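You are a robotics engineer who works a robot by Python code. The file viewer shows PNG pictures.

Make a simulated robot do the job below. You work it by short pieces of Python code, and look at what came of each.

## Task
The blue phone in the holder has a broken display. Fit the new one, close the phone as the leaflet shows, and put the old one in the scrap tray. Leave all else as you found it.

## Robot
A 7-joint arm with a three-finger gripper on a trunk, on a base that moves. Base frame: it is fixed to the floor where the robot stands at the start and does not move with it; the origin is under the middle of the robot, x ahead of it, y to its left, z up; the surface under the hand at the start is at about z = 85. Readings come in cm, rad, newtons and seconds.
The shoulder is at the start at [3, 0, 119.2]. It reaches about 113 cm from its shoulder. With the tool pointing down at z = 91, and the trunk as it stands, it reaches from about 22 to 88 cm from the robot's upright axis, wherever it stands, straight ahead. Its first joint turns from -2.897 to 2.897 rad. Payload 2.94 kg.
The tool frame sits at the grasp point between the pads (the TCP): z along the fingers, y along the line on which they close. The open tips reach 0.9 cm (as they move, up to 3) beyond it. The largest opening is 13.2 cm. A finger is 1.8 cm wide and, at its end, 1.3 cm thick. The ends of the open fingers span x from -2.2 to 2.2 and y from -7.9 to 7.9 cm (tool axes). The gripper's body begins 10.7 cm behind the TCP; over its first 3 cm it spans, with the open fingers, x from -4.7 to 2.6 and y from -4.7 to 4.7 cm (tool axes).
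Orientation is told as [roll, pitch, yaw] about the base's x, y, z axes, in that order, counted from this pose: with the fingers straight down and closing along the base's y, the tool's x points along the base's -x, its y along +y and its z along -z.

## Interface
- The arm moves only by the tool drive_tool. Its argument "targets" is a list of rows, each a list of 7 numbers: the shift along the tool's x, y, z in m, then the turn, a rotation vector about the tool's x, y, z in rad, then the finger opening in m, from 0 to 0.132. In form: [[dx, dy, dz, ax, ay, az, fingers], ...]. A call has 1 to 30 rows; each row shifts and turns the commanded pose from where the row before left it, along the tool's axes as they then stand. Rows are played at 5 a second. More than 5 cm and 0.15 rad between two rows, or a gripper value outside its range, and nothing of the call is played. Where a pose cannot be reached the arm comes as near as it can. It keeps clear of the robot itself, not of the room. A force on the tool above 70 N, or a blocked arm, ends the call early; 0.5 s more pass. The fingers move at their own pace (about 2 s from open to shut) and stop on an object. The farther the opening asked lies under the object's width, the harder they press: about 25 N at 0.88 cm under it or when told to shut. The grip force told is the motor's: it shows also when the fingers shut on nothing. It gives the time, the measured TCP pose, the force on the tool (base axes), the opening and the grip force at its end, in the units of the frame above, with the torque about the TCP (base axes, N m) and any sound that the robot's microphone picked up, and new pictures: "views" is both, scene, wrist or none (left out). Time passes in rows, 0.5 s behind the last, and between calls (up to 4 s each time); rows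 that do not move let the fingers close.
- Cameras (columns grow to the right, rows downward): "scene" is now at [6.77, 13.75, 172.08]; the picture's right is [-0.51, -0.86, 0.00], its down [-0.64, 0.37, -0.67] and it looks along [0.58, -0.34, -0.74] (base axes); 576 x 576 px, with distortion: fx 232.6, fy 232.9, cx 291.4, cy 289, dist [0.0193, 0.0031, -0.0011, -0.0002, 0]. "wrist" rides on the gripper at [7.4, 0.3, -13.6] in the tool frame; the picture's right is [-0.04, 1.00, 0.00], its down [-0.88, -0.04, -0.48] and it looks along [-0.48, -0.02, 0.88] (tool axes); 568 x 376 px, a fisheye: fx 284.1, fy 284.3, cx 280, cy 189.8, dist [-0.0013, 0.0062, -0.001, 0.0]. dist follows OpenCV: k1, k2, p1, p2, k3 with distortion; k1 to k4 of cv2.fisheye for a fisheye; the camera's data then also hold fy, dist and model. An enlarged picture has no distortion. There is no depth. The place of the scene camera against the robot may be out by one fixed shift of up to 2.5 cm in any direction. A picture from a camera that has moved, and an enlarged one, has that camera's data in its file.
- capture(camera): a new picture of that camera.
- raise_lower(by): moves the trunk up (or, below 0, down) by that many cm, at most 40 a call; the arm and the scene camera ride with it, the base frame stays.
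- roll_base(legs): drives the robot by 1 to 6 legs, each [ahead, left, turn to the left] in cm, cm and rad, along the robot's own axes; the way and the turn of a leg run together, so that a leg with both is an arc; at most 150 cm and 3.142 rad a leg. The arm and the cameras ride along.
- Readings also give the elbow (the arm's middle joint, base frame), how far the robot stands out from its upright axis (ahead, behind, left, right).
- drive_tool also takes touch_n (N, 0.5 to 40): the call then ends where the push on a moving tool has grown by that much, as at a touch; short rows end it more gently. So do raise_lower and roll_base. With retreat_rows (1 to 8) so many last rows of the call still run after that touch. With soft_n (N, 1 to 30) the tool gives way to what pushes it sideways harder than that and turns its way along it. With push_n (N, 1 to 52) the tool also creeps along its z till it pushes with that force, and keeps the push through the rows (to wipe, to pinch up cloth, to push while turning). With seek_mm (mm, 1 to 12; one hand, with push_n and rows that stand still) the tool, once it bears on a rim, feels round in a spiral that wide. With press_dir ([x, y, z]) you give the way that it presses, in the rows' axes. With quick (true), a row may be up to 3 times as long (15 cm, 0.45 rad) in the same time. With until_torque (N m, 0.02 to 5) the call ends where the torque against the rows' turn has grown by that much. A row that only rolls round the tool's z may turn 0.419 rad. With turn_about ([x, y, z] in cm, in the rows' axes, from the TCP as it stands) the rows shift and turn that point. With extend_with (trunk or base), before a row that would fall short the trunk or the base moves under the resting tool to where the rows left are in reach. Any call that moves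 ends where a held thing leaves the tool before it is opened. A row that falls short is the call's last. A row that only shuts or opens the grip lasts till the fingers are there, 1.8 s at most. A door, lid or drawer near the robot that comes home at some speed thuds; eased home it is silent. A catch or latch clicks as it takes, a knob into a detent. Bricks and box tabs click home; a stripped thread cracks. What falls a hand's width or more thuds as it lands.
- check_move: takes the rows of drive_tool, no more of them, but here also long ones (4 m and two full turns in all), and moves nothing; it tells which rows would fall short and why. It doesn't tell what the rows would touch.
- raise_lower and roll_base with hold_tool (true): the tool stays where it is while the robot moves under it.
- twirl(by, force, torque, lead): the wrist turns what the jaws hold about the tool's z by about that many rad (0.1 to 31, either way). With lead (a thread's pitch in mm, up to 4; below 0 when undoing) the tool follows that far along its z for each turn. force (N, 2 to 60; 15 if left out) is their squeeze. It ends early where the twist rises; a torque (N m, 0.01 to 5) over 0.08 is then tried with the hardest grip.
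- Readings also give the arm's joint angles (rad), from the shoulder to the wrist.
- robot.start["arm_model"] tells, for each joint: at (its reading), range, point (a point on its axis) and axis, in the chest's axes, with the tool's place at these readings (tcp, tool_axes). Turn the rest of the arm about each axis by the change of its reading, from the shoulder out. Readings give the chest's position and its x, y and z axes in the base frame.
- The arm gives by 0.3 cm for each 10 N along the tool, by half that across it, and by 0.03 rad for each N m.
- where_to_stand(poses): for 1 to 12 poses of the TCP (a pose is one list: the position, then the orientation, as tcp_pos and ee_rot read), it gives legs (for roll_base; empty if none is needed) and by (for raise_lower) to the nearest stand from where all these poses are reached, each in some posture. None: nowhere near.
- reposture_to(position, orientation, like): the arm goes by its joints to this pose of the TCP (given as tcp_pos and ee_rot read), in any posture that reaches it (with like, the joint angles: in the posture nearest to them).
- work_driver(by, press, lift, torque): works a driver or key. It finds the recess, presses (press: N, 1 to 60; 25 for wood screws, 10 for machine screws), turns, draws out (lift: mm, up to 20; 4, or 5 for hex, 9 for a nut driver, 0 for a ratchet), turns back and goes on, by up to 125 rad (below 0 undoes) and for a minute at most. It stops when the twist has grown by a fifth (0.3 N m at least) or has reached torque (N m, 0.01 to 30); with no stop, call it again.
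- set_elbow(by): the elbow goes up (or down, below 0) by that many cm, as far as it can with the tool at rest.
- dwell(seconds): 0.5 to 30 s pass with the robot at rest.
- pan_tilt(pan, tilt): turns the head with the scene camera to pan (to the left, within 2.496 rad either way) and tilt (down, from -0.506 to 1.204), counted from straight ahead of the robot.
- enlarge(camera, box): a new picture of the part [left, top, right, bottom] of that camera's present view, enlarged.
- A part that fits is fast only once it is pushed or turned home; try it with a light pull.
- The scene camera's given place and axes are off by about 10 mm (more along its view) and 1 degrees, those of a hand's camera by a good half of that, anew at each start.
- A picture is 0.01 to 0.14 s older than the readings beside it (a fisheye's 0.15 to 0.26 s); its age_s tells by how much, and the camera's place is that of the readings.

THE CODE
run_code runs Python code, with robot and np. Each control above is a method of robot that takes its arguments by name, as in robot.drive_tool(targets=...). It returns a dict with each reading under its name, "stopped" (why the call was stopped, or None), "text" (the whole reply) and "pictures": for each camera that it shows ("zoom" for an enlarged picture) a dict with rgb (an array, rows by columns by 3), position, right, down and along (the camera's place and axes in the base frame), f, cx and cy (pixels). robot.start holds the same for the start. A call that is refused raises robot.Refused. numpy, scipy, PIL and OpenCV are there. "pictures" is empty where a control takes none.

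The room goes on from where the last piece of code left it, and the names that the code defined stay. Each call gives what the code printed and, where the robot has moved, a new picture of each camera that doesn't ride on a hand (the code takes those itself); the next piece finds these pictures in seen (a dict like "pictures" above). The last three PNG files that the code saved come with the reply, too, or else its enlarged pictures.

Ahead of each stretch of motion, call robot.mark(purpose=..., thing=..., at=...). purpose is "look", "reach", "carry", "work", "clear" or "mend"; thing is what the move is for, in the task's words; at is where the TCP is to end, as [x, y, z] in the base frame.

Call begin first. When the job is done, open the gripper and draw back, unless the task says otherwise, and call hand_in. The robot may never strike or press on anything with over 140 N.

Request:
begin()

```text
The code runs in /workdir/runs/start0.
t: 0.0
tcp_pos: [47.57, -3.95, 100.73]
ee_rot: [0.0, 0.001, 0.0]
wrist_force: [0.1, -0.6, -0.5]
torque: [0.01, 0.01, 0.01]
gripper_width: 13.18
gripper_force: 0.0
joint angles: [0.089, 0.056, 0.489, 1.958, 0.0, 0.637, -0.089]
elbow: [19.26, -1.51, 158.6]
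trunk travel left (down, up): [-25.5, 28.5]
robot x, y, heading: [-0.13, 0.1, 0.001]
stands out: [53.2, 27.0, 27.3, 27.0]
chest position: [0.45, 0.04, 119.01]
chest axes: [[1.0, 0.0, -0.0036], [0.0, 1.0, -0.0006], [0.0036, 0.0006, 1.0]]
head pan, tilt: [-0.531, 0.834]
at 0 s; pictures: scene
```

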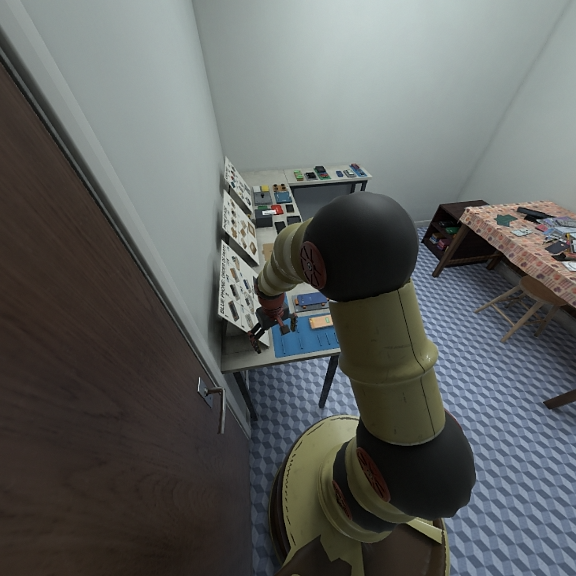

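```python
import numpy as np, cv2
from PIL import Image
print(robot.start.keys())
print(robot.start['arm_model'])
print(robot.start['text'])
def save(p,name): Image.fromarray(p['rgb']).save(name)
w=robot.capture(camera='wrist'); print(w['text']); pw=w['pictures']['wrist']; print({k:v for k,v in pw.items() if k!='rgb'})
save(pw,'w.png')
z=robot.enlarge(camera='scene',box=[200,230,350,380]); save(z['pictures']['zoom'],'z1.png');print({k:v for k,v in z['pictures']['zoom'].items() if k!='rgb'}, z['pictures']['zoom']['rgb'].shape)
z=robot.enlarge(camera='scene',box=[210,140,380,310]); save(z['pictures']['zoom'],'z2.png')
```

```text
dict_keys(['stopped', 'text', 't', 'tcp_pos', 'ee_rot', 'wrist_force', 'torque', 'gripper_width', 'gripper_force', 'joint angles', 'elbow', 'trunk travel left (down, up)', 'robot x, y, heading', 'stands out', 'chest position', 'chest axes', 'head pan, tilt', 'pictures', 'arm_model'])
{'at': [0.08954, 0.05603, 0.48869, 1.95774, 0.00035, 0.6367, -0.08988], 'range': [[-2.86234, 2.86234], [-1.46608, 2.05949], [-0.45379, 1.65806], [0.03491, 2.56563], [-2.86234, 2.86234], [-2.00713, 2.00713], [-3.00197, 3.00197]], 'point': [[2.63, -0.07, -17.68], [2.57, -0.08, 0.12], [3.73, -0.2, 22.45], [18.75, -1.57, 39.47], [29.95, -2.57, 31.39], [46.71, -4.05, 8.92], [46.76, -4.05, 1.92]], 'axis': [[0.0036, 0.0006, -1.0], [0.0895, 0.996, 0.001], [0.0895, 0.996, 0.001], [0.0895, 0.996, 0.001], [0.5972, -0.0529, -0.8004], [0.0897, 0.996, 0.0012], [0.0062, 0.0006, -1.0]], 'slides': [False, False, False, False, False, False, False], 'tcp': [46.88, -4.03, -17.87], 'tool_axes': [[-1.0, 0.0, -0.0062], [0.0, 1.0, 0.0006], [0.0062, 0.0006, -1.0]]}
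t: 0.0
tcp_pos: [47.57, -3.95, 100.73]
ee_rot: [0.0, 0.001, 0.0]
wrist_force: [0.1, -0.6, -0.5]
torque: [0.01, 0.01, 0.01]
gripper_width: 13.18
gripper_force: 0.0
joint angles: [0.089, 0.056, 0.489, 1.958, 0.0, 0.637, -0.089]
elbow: [19.26, -1.51, 158.6]
trunk travel left (down, up): [-25.5, 28.5]
robot x, y, heading: [-0.13, 0.1, 0.001]
stands out: [53.2, 27.0, 27.3, 27.0]
chest position: [0.45, 0.04, 119.01]
chest axes: [[1.0, 0.0, -0.0036], [0.0, 1.0, -0.0006], [0.0036, 0.0006, 1.0]]
head pan, tilt: [-0.531, 0.834]
taken
{'position': array([ 40.25,  -3.57, 114.21]), 'right': array([ 0.0433,  0.9991, -0.0013]), 'down': array([ 0.88  , -0.0375,  0.4735]), 'along': array([ 0.473 , -0.0217, -0.8808]), 'f': 284.1, 'cx': 280.0, 'cy': 189.8, 'fy': 284.3, 'dist': array([-0.0013,  0.0062, -0.001 ,  0.    ]), 'model': 'fisheye', 'age_s': 0.16}
{'position': array([  6.77,  13.75, 172.08]), 'right': array([-0.5057, -0.8627,  0.0024]), 'down': array([-0.6412,  0.374 , -0.67  ]), 'along': array([ 0.5771, -0.3404, -0.7423]), 'f': 895.4, 'cx': 350.6, 'cy': 226.4, 'age_s': 0.038} (576, 576, 3)
at 0 s; pictures: w.png, z1.png, z2.png
```

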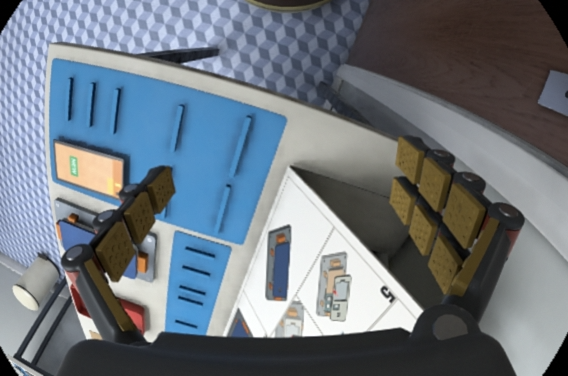

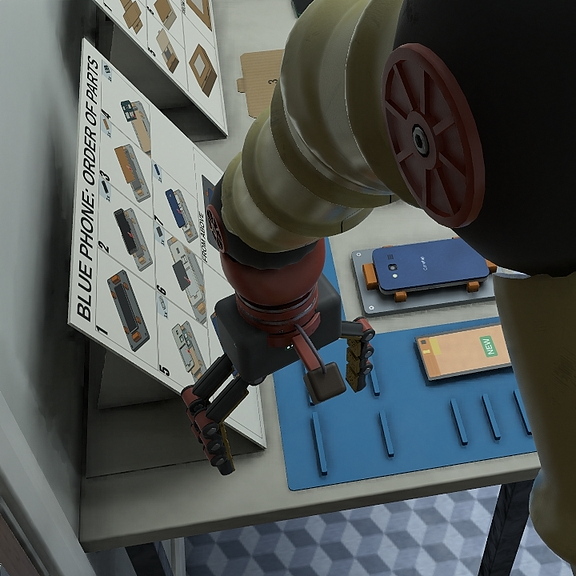

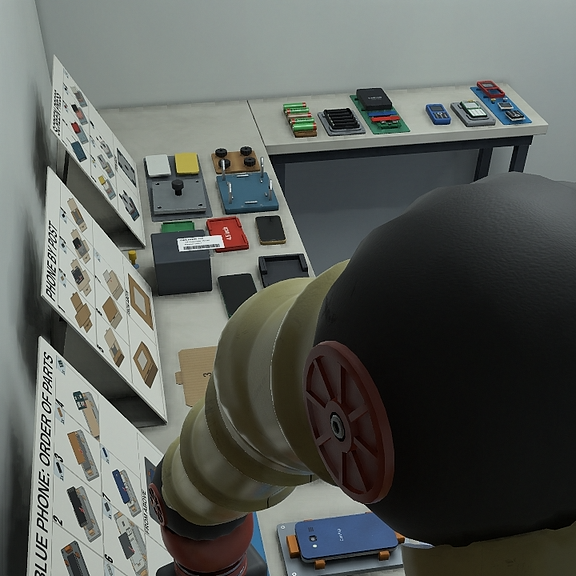

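```python
def ray(p,u,v):
    f=p['f']; fy=p.get('fy',f)
    K=np.array([[f,0,p['cx']],[0,fy,p['cy']],[0,0,1.]])
    pt=np.array([[[u,v]]],float)
    if p.get('model')=='fisheye':
        x,y=cv2.fisheye.undistortPoints(pt,K,np.array(p['dist'],float))[0,0]
    elif p.get('dist') is not None:
        x,y=cv2.undistortPoints(pt,K,np.array(p['dist'],float))[0,0]
    else:
        x,y=(u-p['cx'])/f,(v-p['cy'])/fy
    d=x*np.array(p['right'])+y*np.array(p['down'])+np.array(p['along'])
    return np.array(p['position'],float),d/np.linalg.norm(d)
def onz(p,u,v,z):
    o,d=ray(p,u,v); return o+d*(z-o[2])/d[2]
def proj(p,P):
    P=np.atleast_2d(np.array(P,float))-np.array(p['position'])
    c=np.stack([P@p['right'],P@p['down'],P@p['along']],1)
    f=p['f']; fy=p.get('fy',f)
    if p.get('model')=='fisheye':
        r=np.hypot(c[:,0],c[:,1]); th=np.arctan2(r,c[:,2]); k=p['dist']
        td=th*(1+k[0]*th**2+k[1]*th**4+k[2]*th**6+k[3]*th**8)
        s=td/np.maximum(r,1e-9)
        return np.stack([f*c[:,0]*s+p['cx'],fy*c[:,1]*s+p['cy']],1)
    x=c[:,0]/c[:,2]; y=c[:,1]/c[:,2]
    if p.get('dist') is not None:
        k1,k2,p1,p2,k3=p['dist']; r2=x*x+y*y; rad=1+k1*r2+k2*r2**2+k3*r2**3
        x,y=x*rad+2*p1*x*y+p2*(r2+2*x*x), y*rad+p1*(r2+2*y*y)+2*p2*x*y
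    return np.stack([f*x+p['cx'],fy*y+p['cy']],1)
def zoom(cam,box,name=None):
    p=robot.enlarge(camera=cam,box=[int(b) for b in box])['pictures']['zoom']
    if name: save(p,name)
    return p
np.set_printoptions(precision=3,suppress=True)
z1=zoom('scene',[200,230,350,380])
for n,uv in dict(benchcorner=(82,538),benchfront=(538,470),matA=(290,490),matB=(538,452),leafbot=(266,450),holderA=(364,316),holderB=(353,252),phone=(430,265),new=(470,352),leaf2=(227,138)).items():
    print(n,onz(z1,*uv,85))
a=zoom('scene',[212,235,292,315],'z1.png')
b=zoom('scene',[212,280,292,360],'z2.png')
c=zoom('scene',[275,275,355,355],'z3.png')
```

```text
benchcorner [51.877 18.08  85.   ]
benchfront [ 34.741 -25.754  85.   ]
matA [45.928 -2.18  85.   ]
matB [ 36.387 -27.057  85.   ]
leafbot [51.252 -2.089 85.   ]
holderA [ 61.147 -20.239  85.   ]
holderB [ 70.516 -24.22   85.   ]
phone [ 63.766 -31.517  85.   ]
new [ 50.491 -28.227  85.   ]
leaf2 [ 98.191 -19.491  85.   ]
at 0 s; pictures: z1.png, z2.png, z3.png
```

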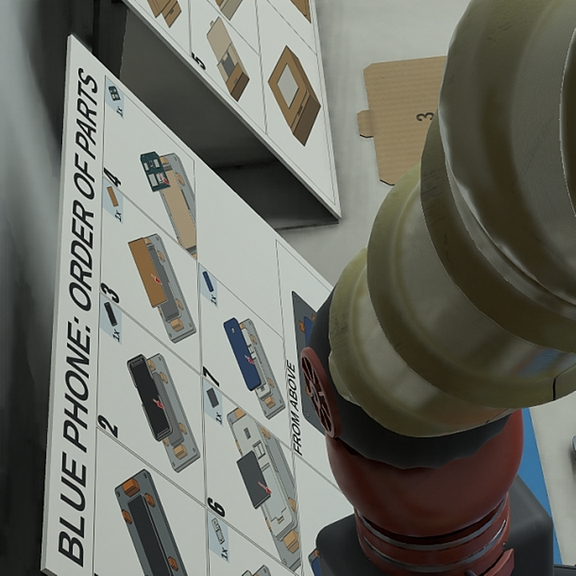

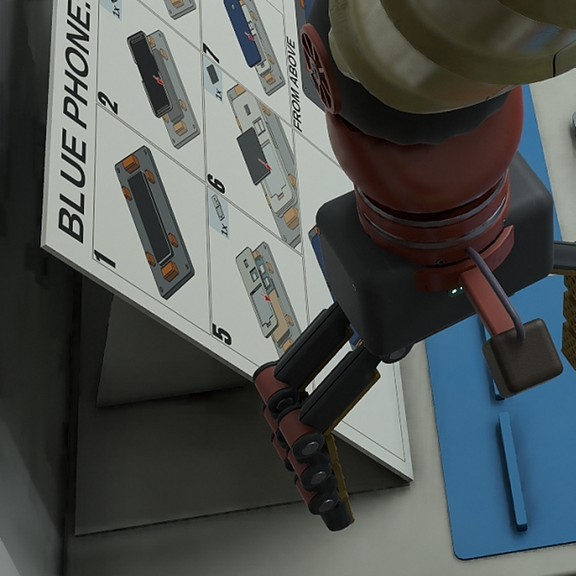

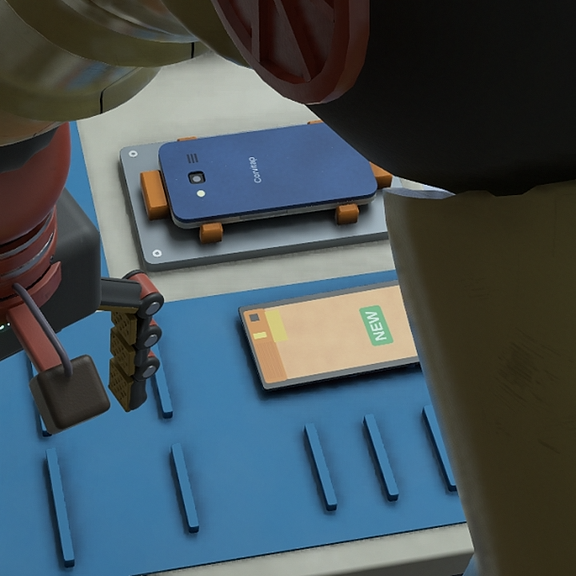

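```python
def tri(obs):
    A=np.zeros((3,3)); b=np.zeros(3); rs=[]
    for p,u,v in obs:
        o,d=ray(p,u,v); M=np.eye(3)-np.outer(d,d); A+=M; b+=M@o; rs.append((o,d))
    X=np.linalg.solve(A,b)
    return X,[round(float(np.linalg.norm(np.cross(X-o,d))),3) for o,d in rs]
print('mat corner A',tri([(z1,289,490),(pw,287,117)]))
print('leaf bottom',tri([(z1,266,450),(pw,291,166)]))
print('bench corner',tri([(z1,82,538),(pw,338,78)]))
def rect(p,O,U,V,w,h,s):
    # picture of plane O+u*U+v*V, u 0..w, v 0..h, s px per cm
    uu,vv=np.meshgrid((np.arange(int(w*s))+.0)/s,(np.arange(int(h*s))+.0)/s)
    P=np.array(O)+uu[...,None]*np.array(U)+vv[...,None]*np.array(V)
    q=proj(p,P.reshape(-1,3)).reshape(uu.shape+(2,)).astype(np.float32)
    return cv2.remap(p['rgb'],q[...,0],q[...,1],cv2.INTER_CUBIC)
B=onz(z1,266,450,85); B2=onz(z1,227,138,85); U=(B2-B)/np.linalg.norm(B2-B); print(U,np.arctan2(U[1],U[0]))
# top-left corner lies in the plane through B normal to U
o,d=ray(z1,71,323); T=o+d*((B-o)@U)/(d@U); print(T); V=(B-T); H=np.linalg.norm(V); V/=H; print(H,V)
zz=zoom('scene',[205,238,301,334]); zz2=zoom('scene',[205,270,301,366])
r1=rect(zz,T,U,V,44,H,30); r2=rect(zz2,T,U,V,44,H,30)
r=np.where(r1.sum(2,keepdims=True)>0,r1,r2); Image.fromarray(r).save('z1.png')
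zw=zoom('wrist',[210,160,420,376],'z2.png')
zw=zoom('wrist',[30,120,260,376],'z3.png')
```

```text
mat corner A (array([48.755, -3.149, 78.942]), [0.064, 0.064])
leaf bottom (array([54.882, -2.999, 79.159]), [0.608, 0.608])
bench corner (array([45.879,  9.747, 89.208]), [8.724, 8.724])
[ 0.938 -0.348 -0.   ] -0.3550268436563653
[ 56.279  11.47  111.455]
30.149904957422844 [-0.167 -0.45  -0.877]
at 0 s; pictures: z1.png, z2.png, z3.png
```

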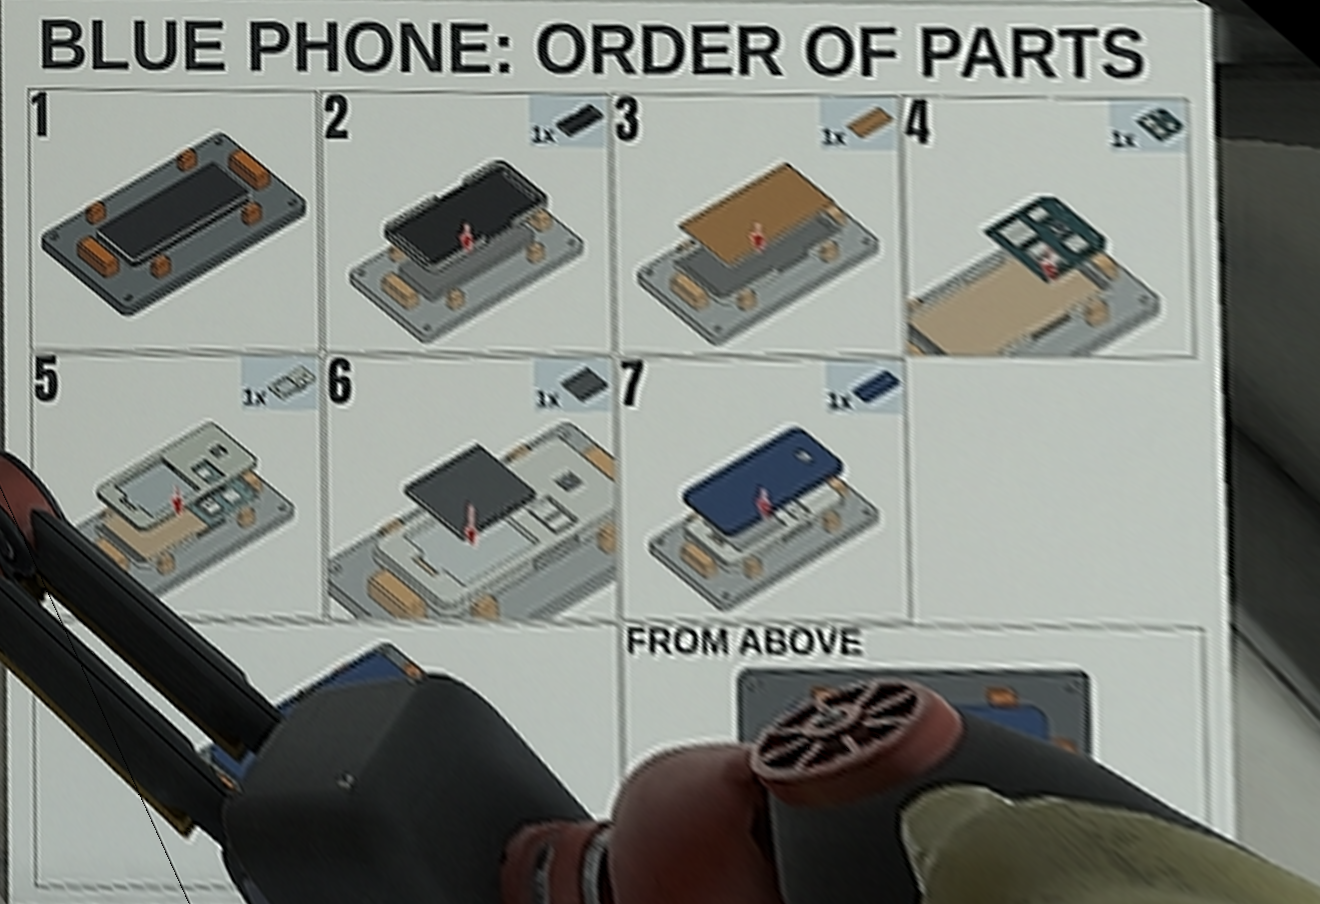

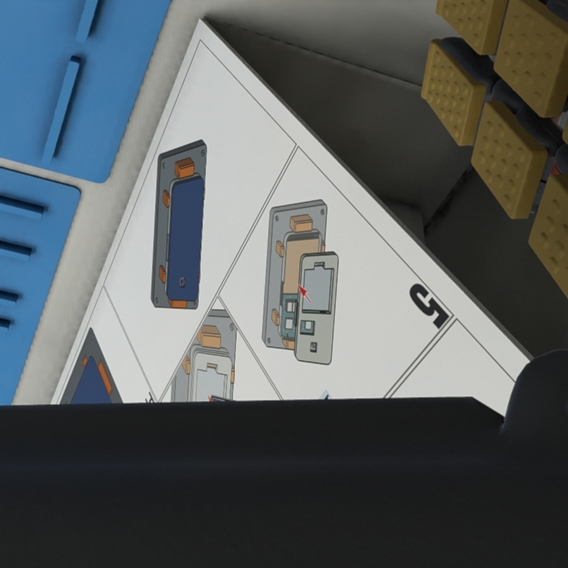

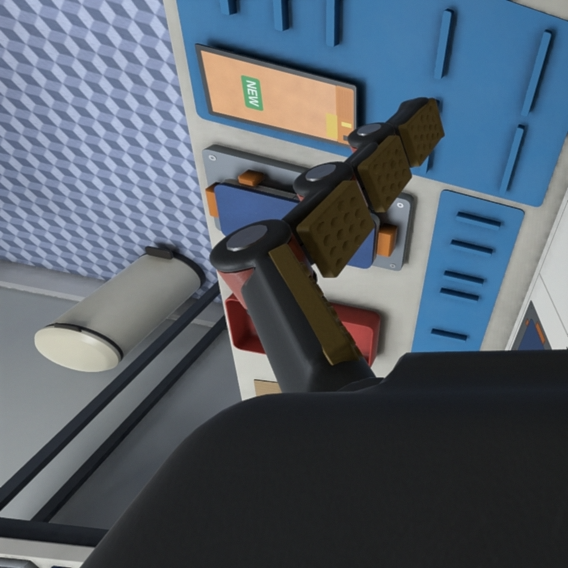

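```python
zc=c
print('holder screw',tri([(zc,157,253),(zw,402,205)]))
print('holder screw2',tri([(zc,133,153),(zw,394,266)]))
print('NEW',tri([(zc,378,325),(zw,251,94)]))
print('rib',tri([(zc,331,506),(zw,333,0)]))
ang=-0.355
Uv=np.array([np.cos(ang),np.sin(ang),0]); Vv=np.array([-np.sin(ang),np.cos(ang),0]); Zv=np.array([0,0,1.])
def W(u,v,z): return u*Uv+v*Vv+z*Zv
def UV(P): P=np.array(P); return np.array([P@Uv,P@Vv,P[2]])
def top(p,u0,u1,v0,v1,z,s,grid=5):
    ps=p if isinstance(p,list) else [p]
    im=None
    for q in ps:
        r=rect(q,W(u0,v1,z),Uv,-Vv,u1-u0,v1-v0,s)
        if im is None: im=r
        else:
            m=cv2.erode((r.sum(2)>0).astype(np.uint8),np.ones((7,7),np.uint8))>0
            im[m]=r[m]
    im=im.copy()
    if grid:
        for u in np.arange(np.ceil(u0/grid)*grid,u1,grid):
            x=int(round((u-u0)*s)); cv2.line(im,(x,0),(x,12),(255,255,0),1); cv2.putText(im,'%g'%u,(x+2,22),0,0.45,(255,255,0),1)
            for v in np.arange(np.ceil(v0/grid)*grid,v1,grid):
                y=int(round((v1-v)*s)); cv2.drawMarker(im,(x,y),(255,255,0),cv2.MARKER_CROSS,5,1)
        for v in np.arange(np.ceil(v0/grid)*grid,v1,grid):
            y=int(round((v1-v)*s)); cv2.line(im,(0,y),(12,y),(255,255,0),1); cv2.putText(im,'%g'%v,(14,y+4),0,0.45,(255,255,0),1)
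    return im
ws=[pw]+[zoom('wrist',b) for b in ([30,30,170,170],[150,50,300,200],[30,150,170,290],[140,170,290,320],[40,236,180,376],[140,236,280,376])]
Image.fromarray(top(ws,38,105,-28,25,79,18)).save('z1.png')
ss=[zoom('scene',b) for b in ([200,230,350,380],[260,275,356,371])]
Image.fromarray(top(ss,38,105,-28,25,79,18)).save('z2.png')
yawA=ang+np.pi/2
poses=[list(W(u,v,z))+[0,0,yawA] for u,v,z in [(75,-8,83),(75,-8,95),(90,-8,84),(90,-8,93),(52,-12,82),(52,8,82),(85,10,82)]]
print(robot.where_to_stand(poses=poses)['text'])
```

```text
holder screw (array([ 58.403, -19.205,  90.796]), [0.279, 0.279])
holder screw2 (array([ 66.556, -22.624,  89.579]), [0.019, 0.019])
NEW (array([ 49.909, -30.15 ,  86.663]), [0.653, 0.653])
rib (array([ 43.528, -23.198,  82.214]), [1.456, 1.456])
legs: [[15.0, -7.5, 0.0]]
by: 0.0
at 0 s; pictures: scene, z1.png, z2.png
```

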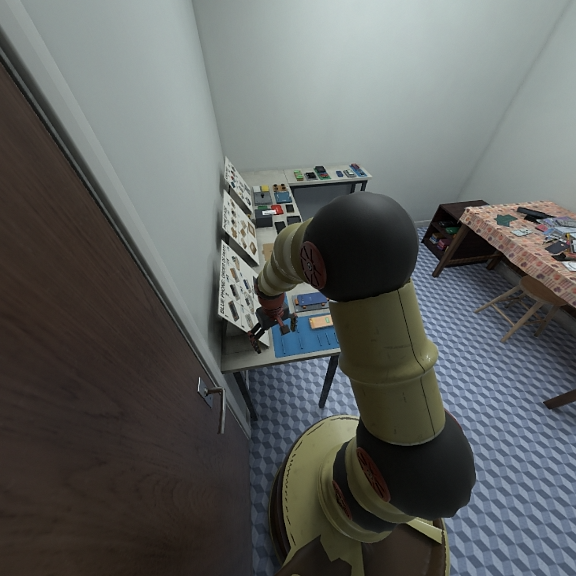

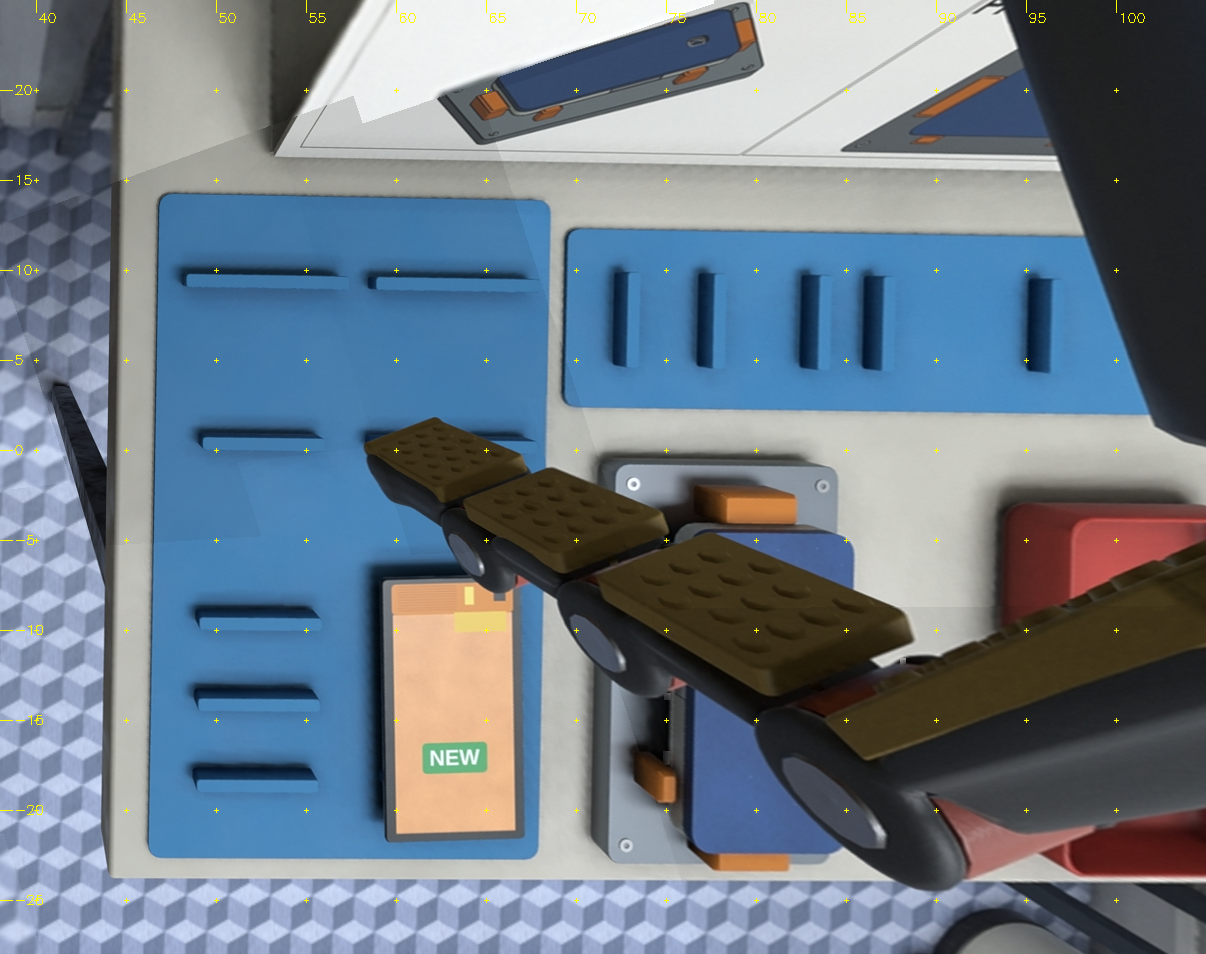

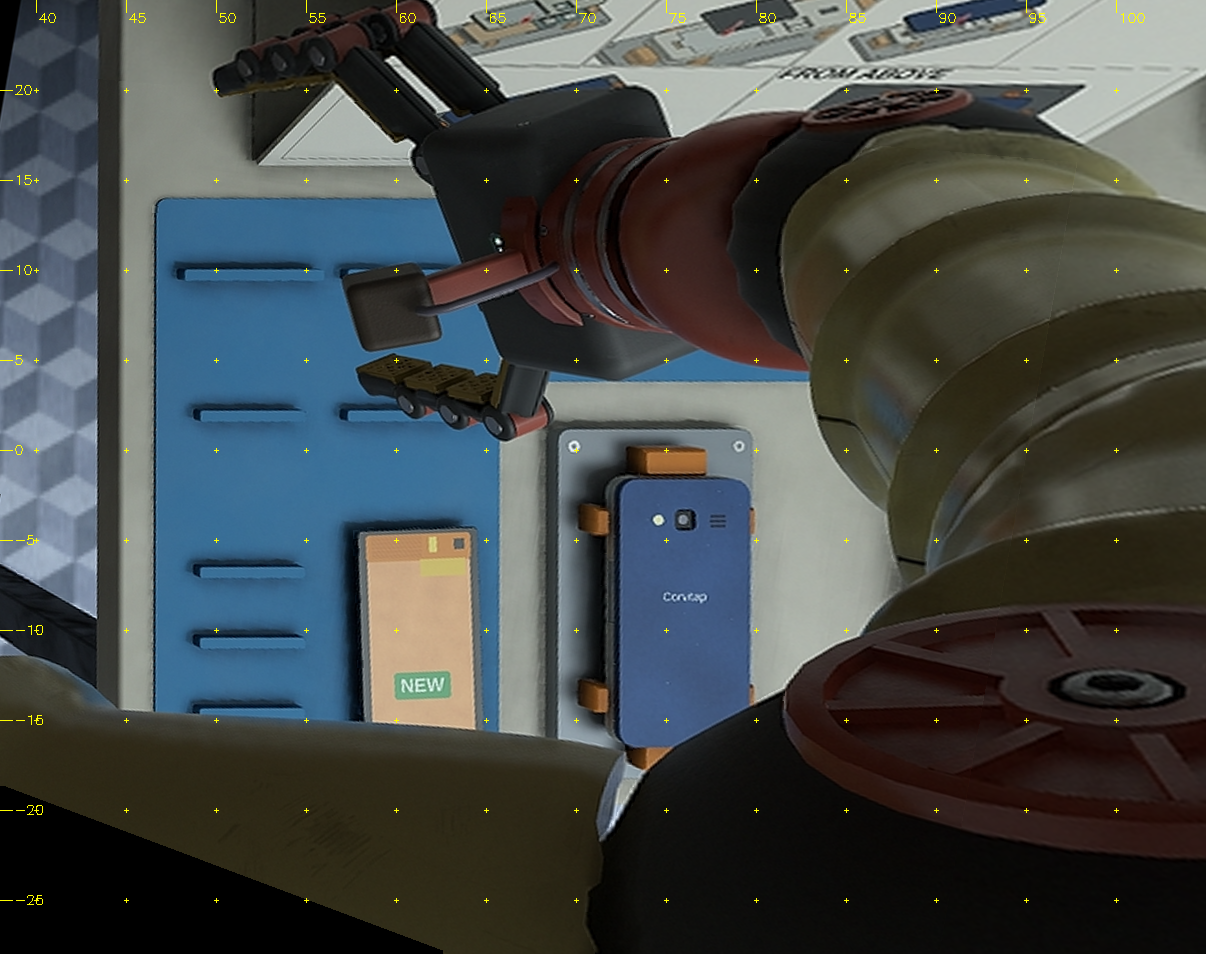

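```python
Image.fromarray(top(ws,38,105,-28,25,85,18)).save('z1.png')
Image.fromarray(top(ss,38,105,-28,25,85,18)).save('z2.png')
poses=[list(W(u,v,z))+[0,0,yawA] for u,v,z in [(71,-8,88),(71,-8,98),(88,-8,88),(88,-8,97),(50,-10,87),(50,6,87),(78,7,87)]]
print(robot.where_to_stand(poses=poses)['text'])
zoom('scene',[210,330,400,520],'z3.png');
ps=seen['scene']
print(UV(onz(ps,321,407,0)),UV(onz(ps,253,420,0)))
```

```text
legs: [[15.0, -7.5, 0.0]]
by: 0.0
[ 44.299 -13.252   0.   ] [44.499 32.876  0.   ]
at 0 s; pictures: scene, z1.png, z2.png, z3.png
```

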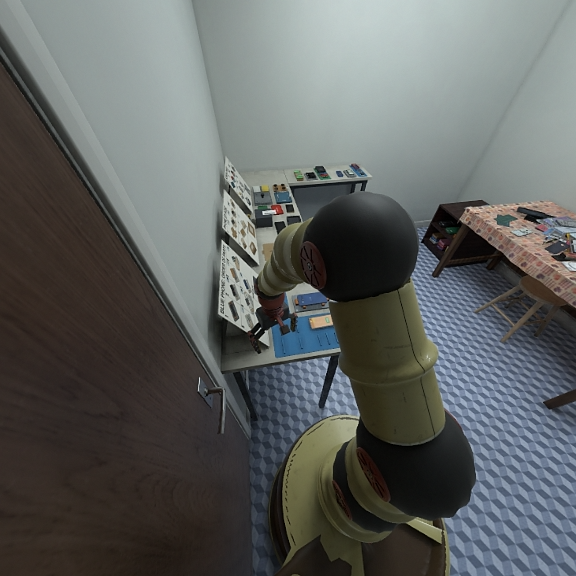

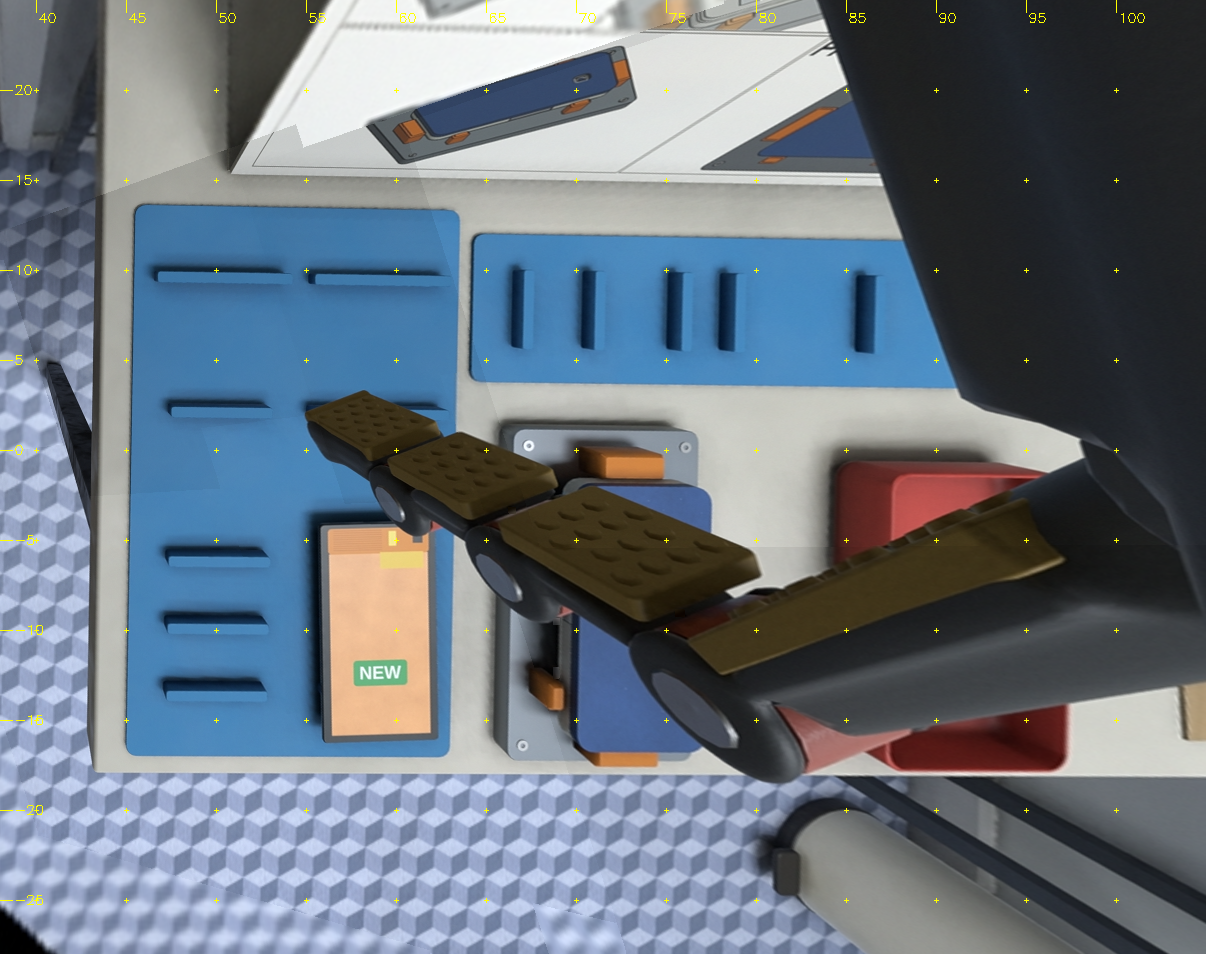

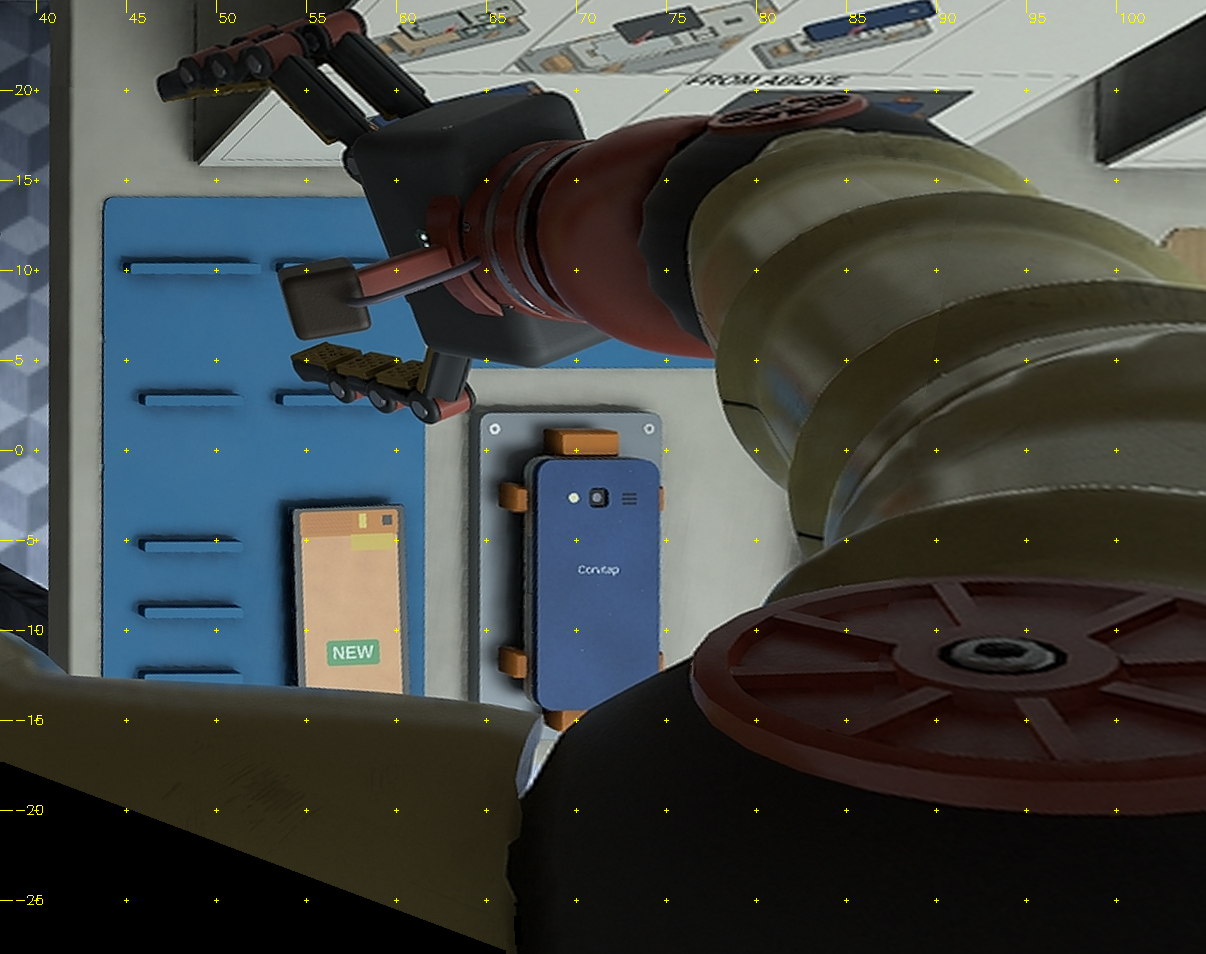

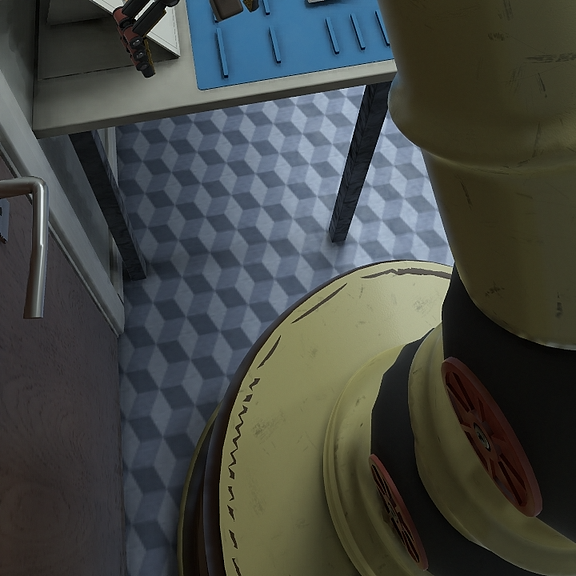

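```python
from scipy.spatial.transform import Rotation as Ro, Slerp
R0=np.diag([-1.,1,-1])
def Rof(rpy): return Ro.from_euler('xyz',rpy).as_matrix()@R0
S=dict(robot.start)
def row(p0,Ra,p1,Rb,g): return list(Ra.T@(np.array(p1)-np.array(p0))/100)+list(Ro.from_matrix(Ra.T@Rb).as_rotvec())+[g/100]
p0=np.array(S['tcp_pos']); Ra=Rof(S['ee_rot'])
for u in (71,76,80,84,88):
  for z in (88,98):
    r=robot.check_move(targets=[row(p0,Ra,W(u,-3,z),Rof([0,0,yawA]),10)])
    print(u,z,r['text'].replace('\n',' | '))
```

```text
71 88 every row is in reach
71 98 every row is in reach
76 88 every row is in reach
76 98 every row is in reach
80 88 every row is in reach
80 98 every row is in reach
84 88 every row is in reach
84 98 every row is in reach
88 88 every row is in reach
88 98 every row is in reach
at 0 s; pictures: scene
```

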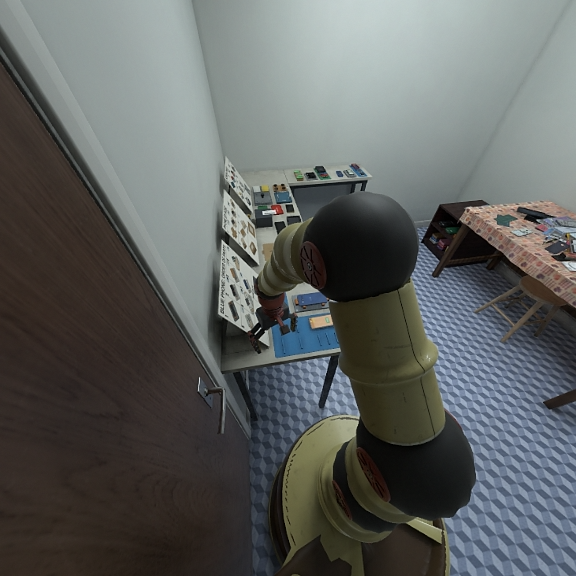

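```python
for u in (88,89,90,92):
  for z in (88,95):
    r=robot.check_move(targets=[row(p0,Ra,W(u,-8,z),Rof([0,0,yawA]),10)])
    print(u,z,r['text'].replace('\n',' | '))
zoom('wrist',[370,120,540,290],'z1.png');zoom('wrist',[50,150,200,300],'z2.png');
pz=zoom('scene',[288,285,336,333]); save(pz,'z3.png')
```

```text
88 88 every row is in reach
88 95 every row is in reach
89 88 every row is in reach
89 95 every row is in reach
90 88 would fall short: row 1 (row 1: the arm is stretched; short by 1.3 cm and 0.035 rad; no clear posture reaches the last pose from here; it does with the base 10.0 cm ahead and 0.0 to the left; it does with the tool turned by [-0.175, -0.489, 0.0] rad about the base axes; with extend_with the robot looks for a place from which the rows are in reach)
90 95 would fall short: row 1 (row 1: the arm is stretched; short by 1.1 cm and 0.035 rad; no clear posture reaches the last pose from here; it does with the base 10.0 cm ahead and 0.0 to the left; it does with the tool turned by [-0.175, -0.489, 0.0] rad about the base axes; with extend_with the robot looks for a place from which the rows are in reach)
92 88 would fall short: row 1 (row 1: the arm is stretched; short by 3.5 cm and 0.087 rad; no clear posture reaches the last pose from here; it does with the base 7.1 cm ahead and -7.1 to the left; it does with the tool turned by [-0.175, -0.489, 0.0] rad about the base axes; with extend_with the robot looks for a place from which the rows are in reach)
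92 95 would fall short: row 1 (row 1: the arm is stretched; short by 3.3 cm and 0.07 rad; no clear posture reaches the last pose from here; it does with the base 7.1 cm ahead and -7.1 to the left; it does with the tool turned by [-0.175, -0.489, 0.0] rad about the base axes; with extend_with the robot looks for a place from which the rows are in reach)
at 0 s; pictures: scene, z1.png, z2.png, z3.png
```

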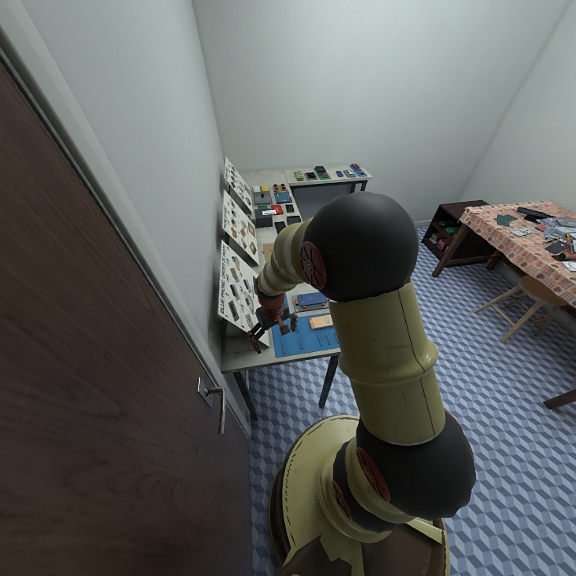

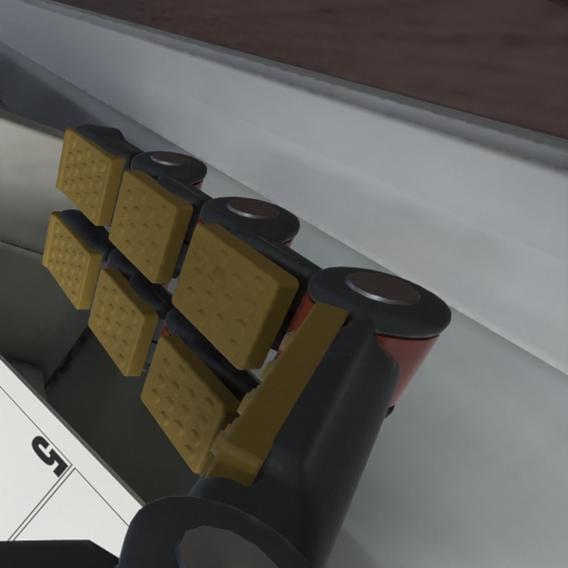

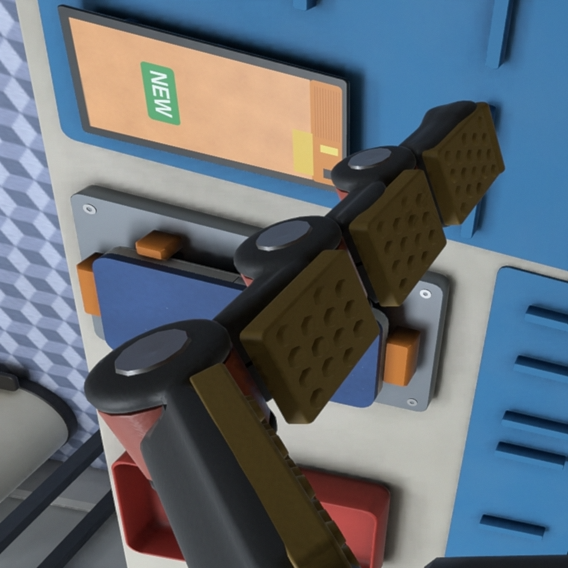

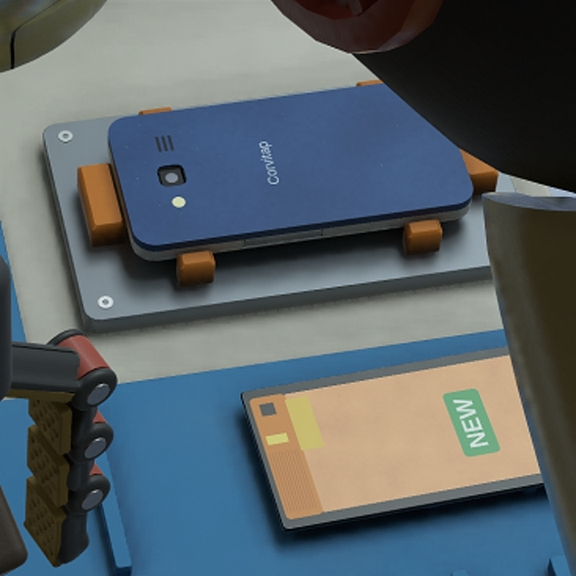

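```python
import pickle
def upd(r):
    global S
    for k in r:
        if k!='pictures': S[k]=r[k]
    return r
def st(r=None):
    r=r or S
    print('t',r['t'],'uv',UV(r['tcp_pos']),'rot',np.array(r['ee_rot'])-[0,0,yawA],'F',r['wrist_force'],'T',r['torque'],'g',r['gripper_width'],r['gripper_force'],'stop',r['stopped'])
    known=('t:','tcp_pos','ee_rot','wrist_force','torque','gripper_','joint angles','elbow','trunk travel','robot x','stands out','chest ','head pan')
    for l in r['text'].split('\n'):
        if not l.startswith(known): print('   >',l)
SH={}
def shot(name,tiles=True):
    # wrist pictures at rest: one 6x-sharp mosaic in the fisheye's own pixel grid
    p=robot.capture(camera='wrist')['pictures']['wrist']
    k=6; Hh,Ww=p['rgb'].shape[:2]
    big=cv2.resize(p['rgb'],(Ww*k,Hh*k),interpolation=cv2.INTER_CUBIC)
    K=np.array([[p['f'],0,p['cx']],[0,p['fy'],p['cy']],[0,0,1.]])
    A=np.stack([p['right'],p['down'],p['along']])
    for y0 in range(8,328,64):
        for x0 in range(28,540,64):
            l=min(max(x0-15,0),Ww-94); t=min(max(y0-15,0),Hh-94)
            q=zoom('wrist',[l,t,l+94,t+94])
            xs=(np.arange(x0*k,(x0+64)*k)+.5)/k-.5; ys=(np.arange(y0*k,(y0+64)*k)+.5)/k-.5
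            g=np.stack(np.meshgrid(xs,ys),-1).reshape(-1,1,2)
            n=cv2.fisheye.undistortPoints(g,K,np.array(p['dist'],float))[:,0]
            d=np.c_[n,np.ones(len(n))]@A
            m=proj(q,q['position']+d).reshape(64*k,64*k,2).astype(np.float32)
            ok=(m[...,0]>1)&(m[...,1]>1)&(m[...,0]<q['rgb'].shape[1]-2)&(m[...,1]<q['rgb'].shape[0]-2)
            tile=cv2.remap(q['rgb'],m[...,0],m[...,1],cv2.INTER_CUBIC)
            big[y0*k:(y0+64)*k,x0*k:(x0+64)*k][ok]=tile[ok]
    P=dict(p); P['rgb']=big; P['f']=p['f']*k; P['fy']=p['fy']*k; P['cx']=(p['cx']+.5)*k-.5; P['cy']=(p['cy']+.5)*k-.5
    P['tcp']=np.array(S['tcp_pos']); P['R']=Rof(S['ee_rot']); P['g']=S['gripper_width']
    P['pos0']=np.array(p['position']); P['A0']=A
    SH[name]=P
    Image.fromarray(cv2.resize(big,(Ww*2,Hh*2),interpolation=cv2.INTER_AREA)).save('w.png')
    return P
import time
t0=time.time(); P=shot('s0'); print(time.time()-t0)
robot.mark(purpose='reach',thing='blue phone in the holder',at=[52.6,-9.0,100.7])
r=upd(robot.roll_base(legs=[[5.0,-5.0,0]])); st(r); print(r['robot x, y, heading'])
P=shot('s1')
```

```text
44.86160588264465
t 1.7 uv [ 52.371   9.794 100.68 ] rot [-0.002  0.001 -1.216] F [-0.7, 0.4, 0.4] T [0.03, 0.02, -0.04] g 13.18 0.1 stop None
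[4.99, -5.04, -0.001]
at 2 s; pictures: scene, w.png
```

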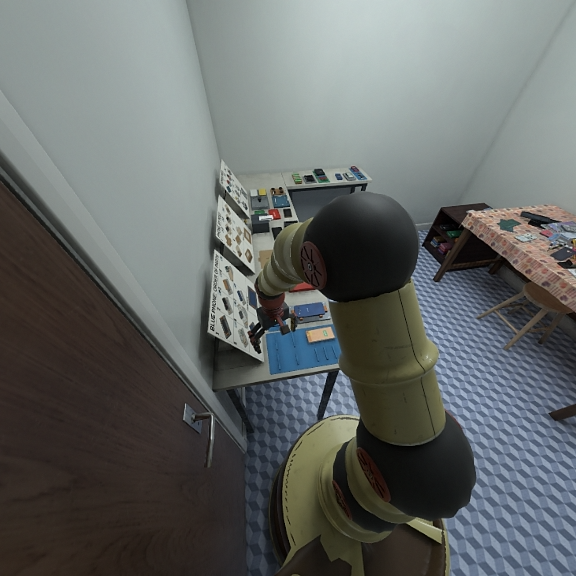

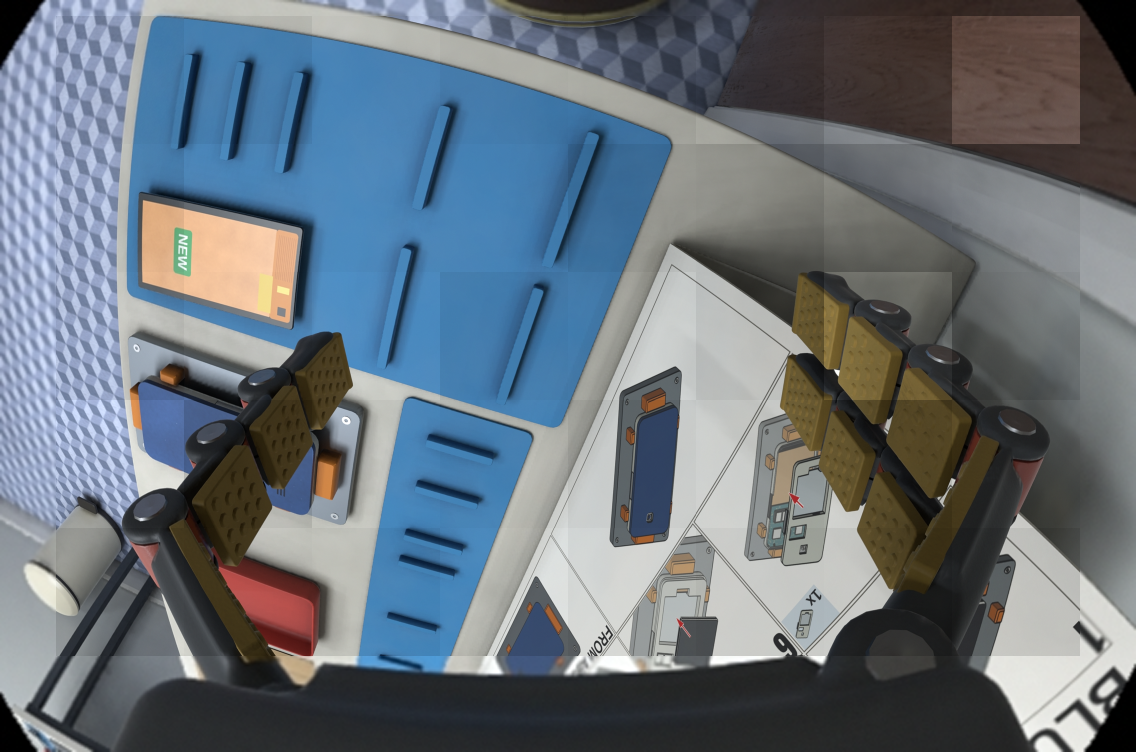

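```python
for i in range(2):
    p=robot.capture(camera='wrist'); print(p.keys()); p=p['pictures']['wrist']; print(p['position'],p['along'],p['age_s'])
print(P['position'],P['along'],P['age_s'])
for n in ('s0','s1'):
    Q=SH[n]; print(Q['R'].T@(Q['pos0']-Q['tcp']), Q['A0']@Q['R'])
zoom('scene',[270,270,340,340],'z1.png');
Image.fromarray(top(P,38,105,-28,25,85,18)).save('z2.png')
```

```text
dict_keys(['stopped', 'text', 'taken', 'pictures'])
[ 45.08  -8.48 114.33] [ 0.474 -0.02  -0.88 ] 0.188
dict_keys(['stopped', 'text', 'taken', 'pictures'])
[ 45.08  -8.48 114.33] [ 0.474 -0.02  -0.88 ] 0.188
[ 45.08  -8.48 114.33] [ 0.474 -0.02  -0.88 ] 0.188
[  7.333   0.38  -13.473] [[-0.043  0.999  0.001]
 [-0.88  -0.038 -0.474]
 [-0.474 -0.022  0.88 ]]
[  7.444   0.513 -13.644] [[-0.043  0.999 -0.002]
 [-0.879 -0.039 -0.475]
 [-0.474 -0.018  0.88 ]]
at 2 s; pictures: z1.png, z2.png
```

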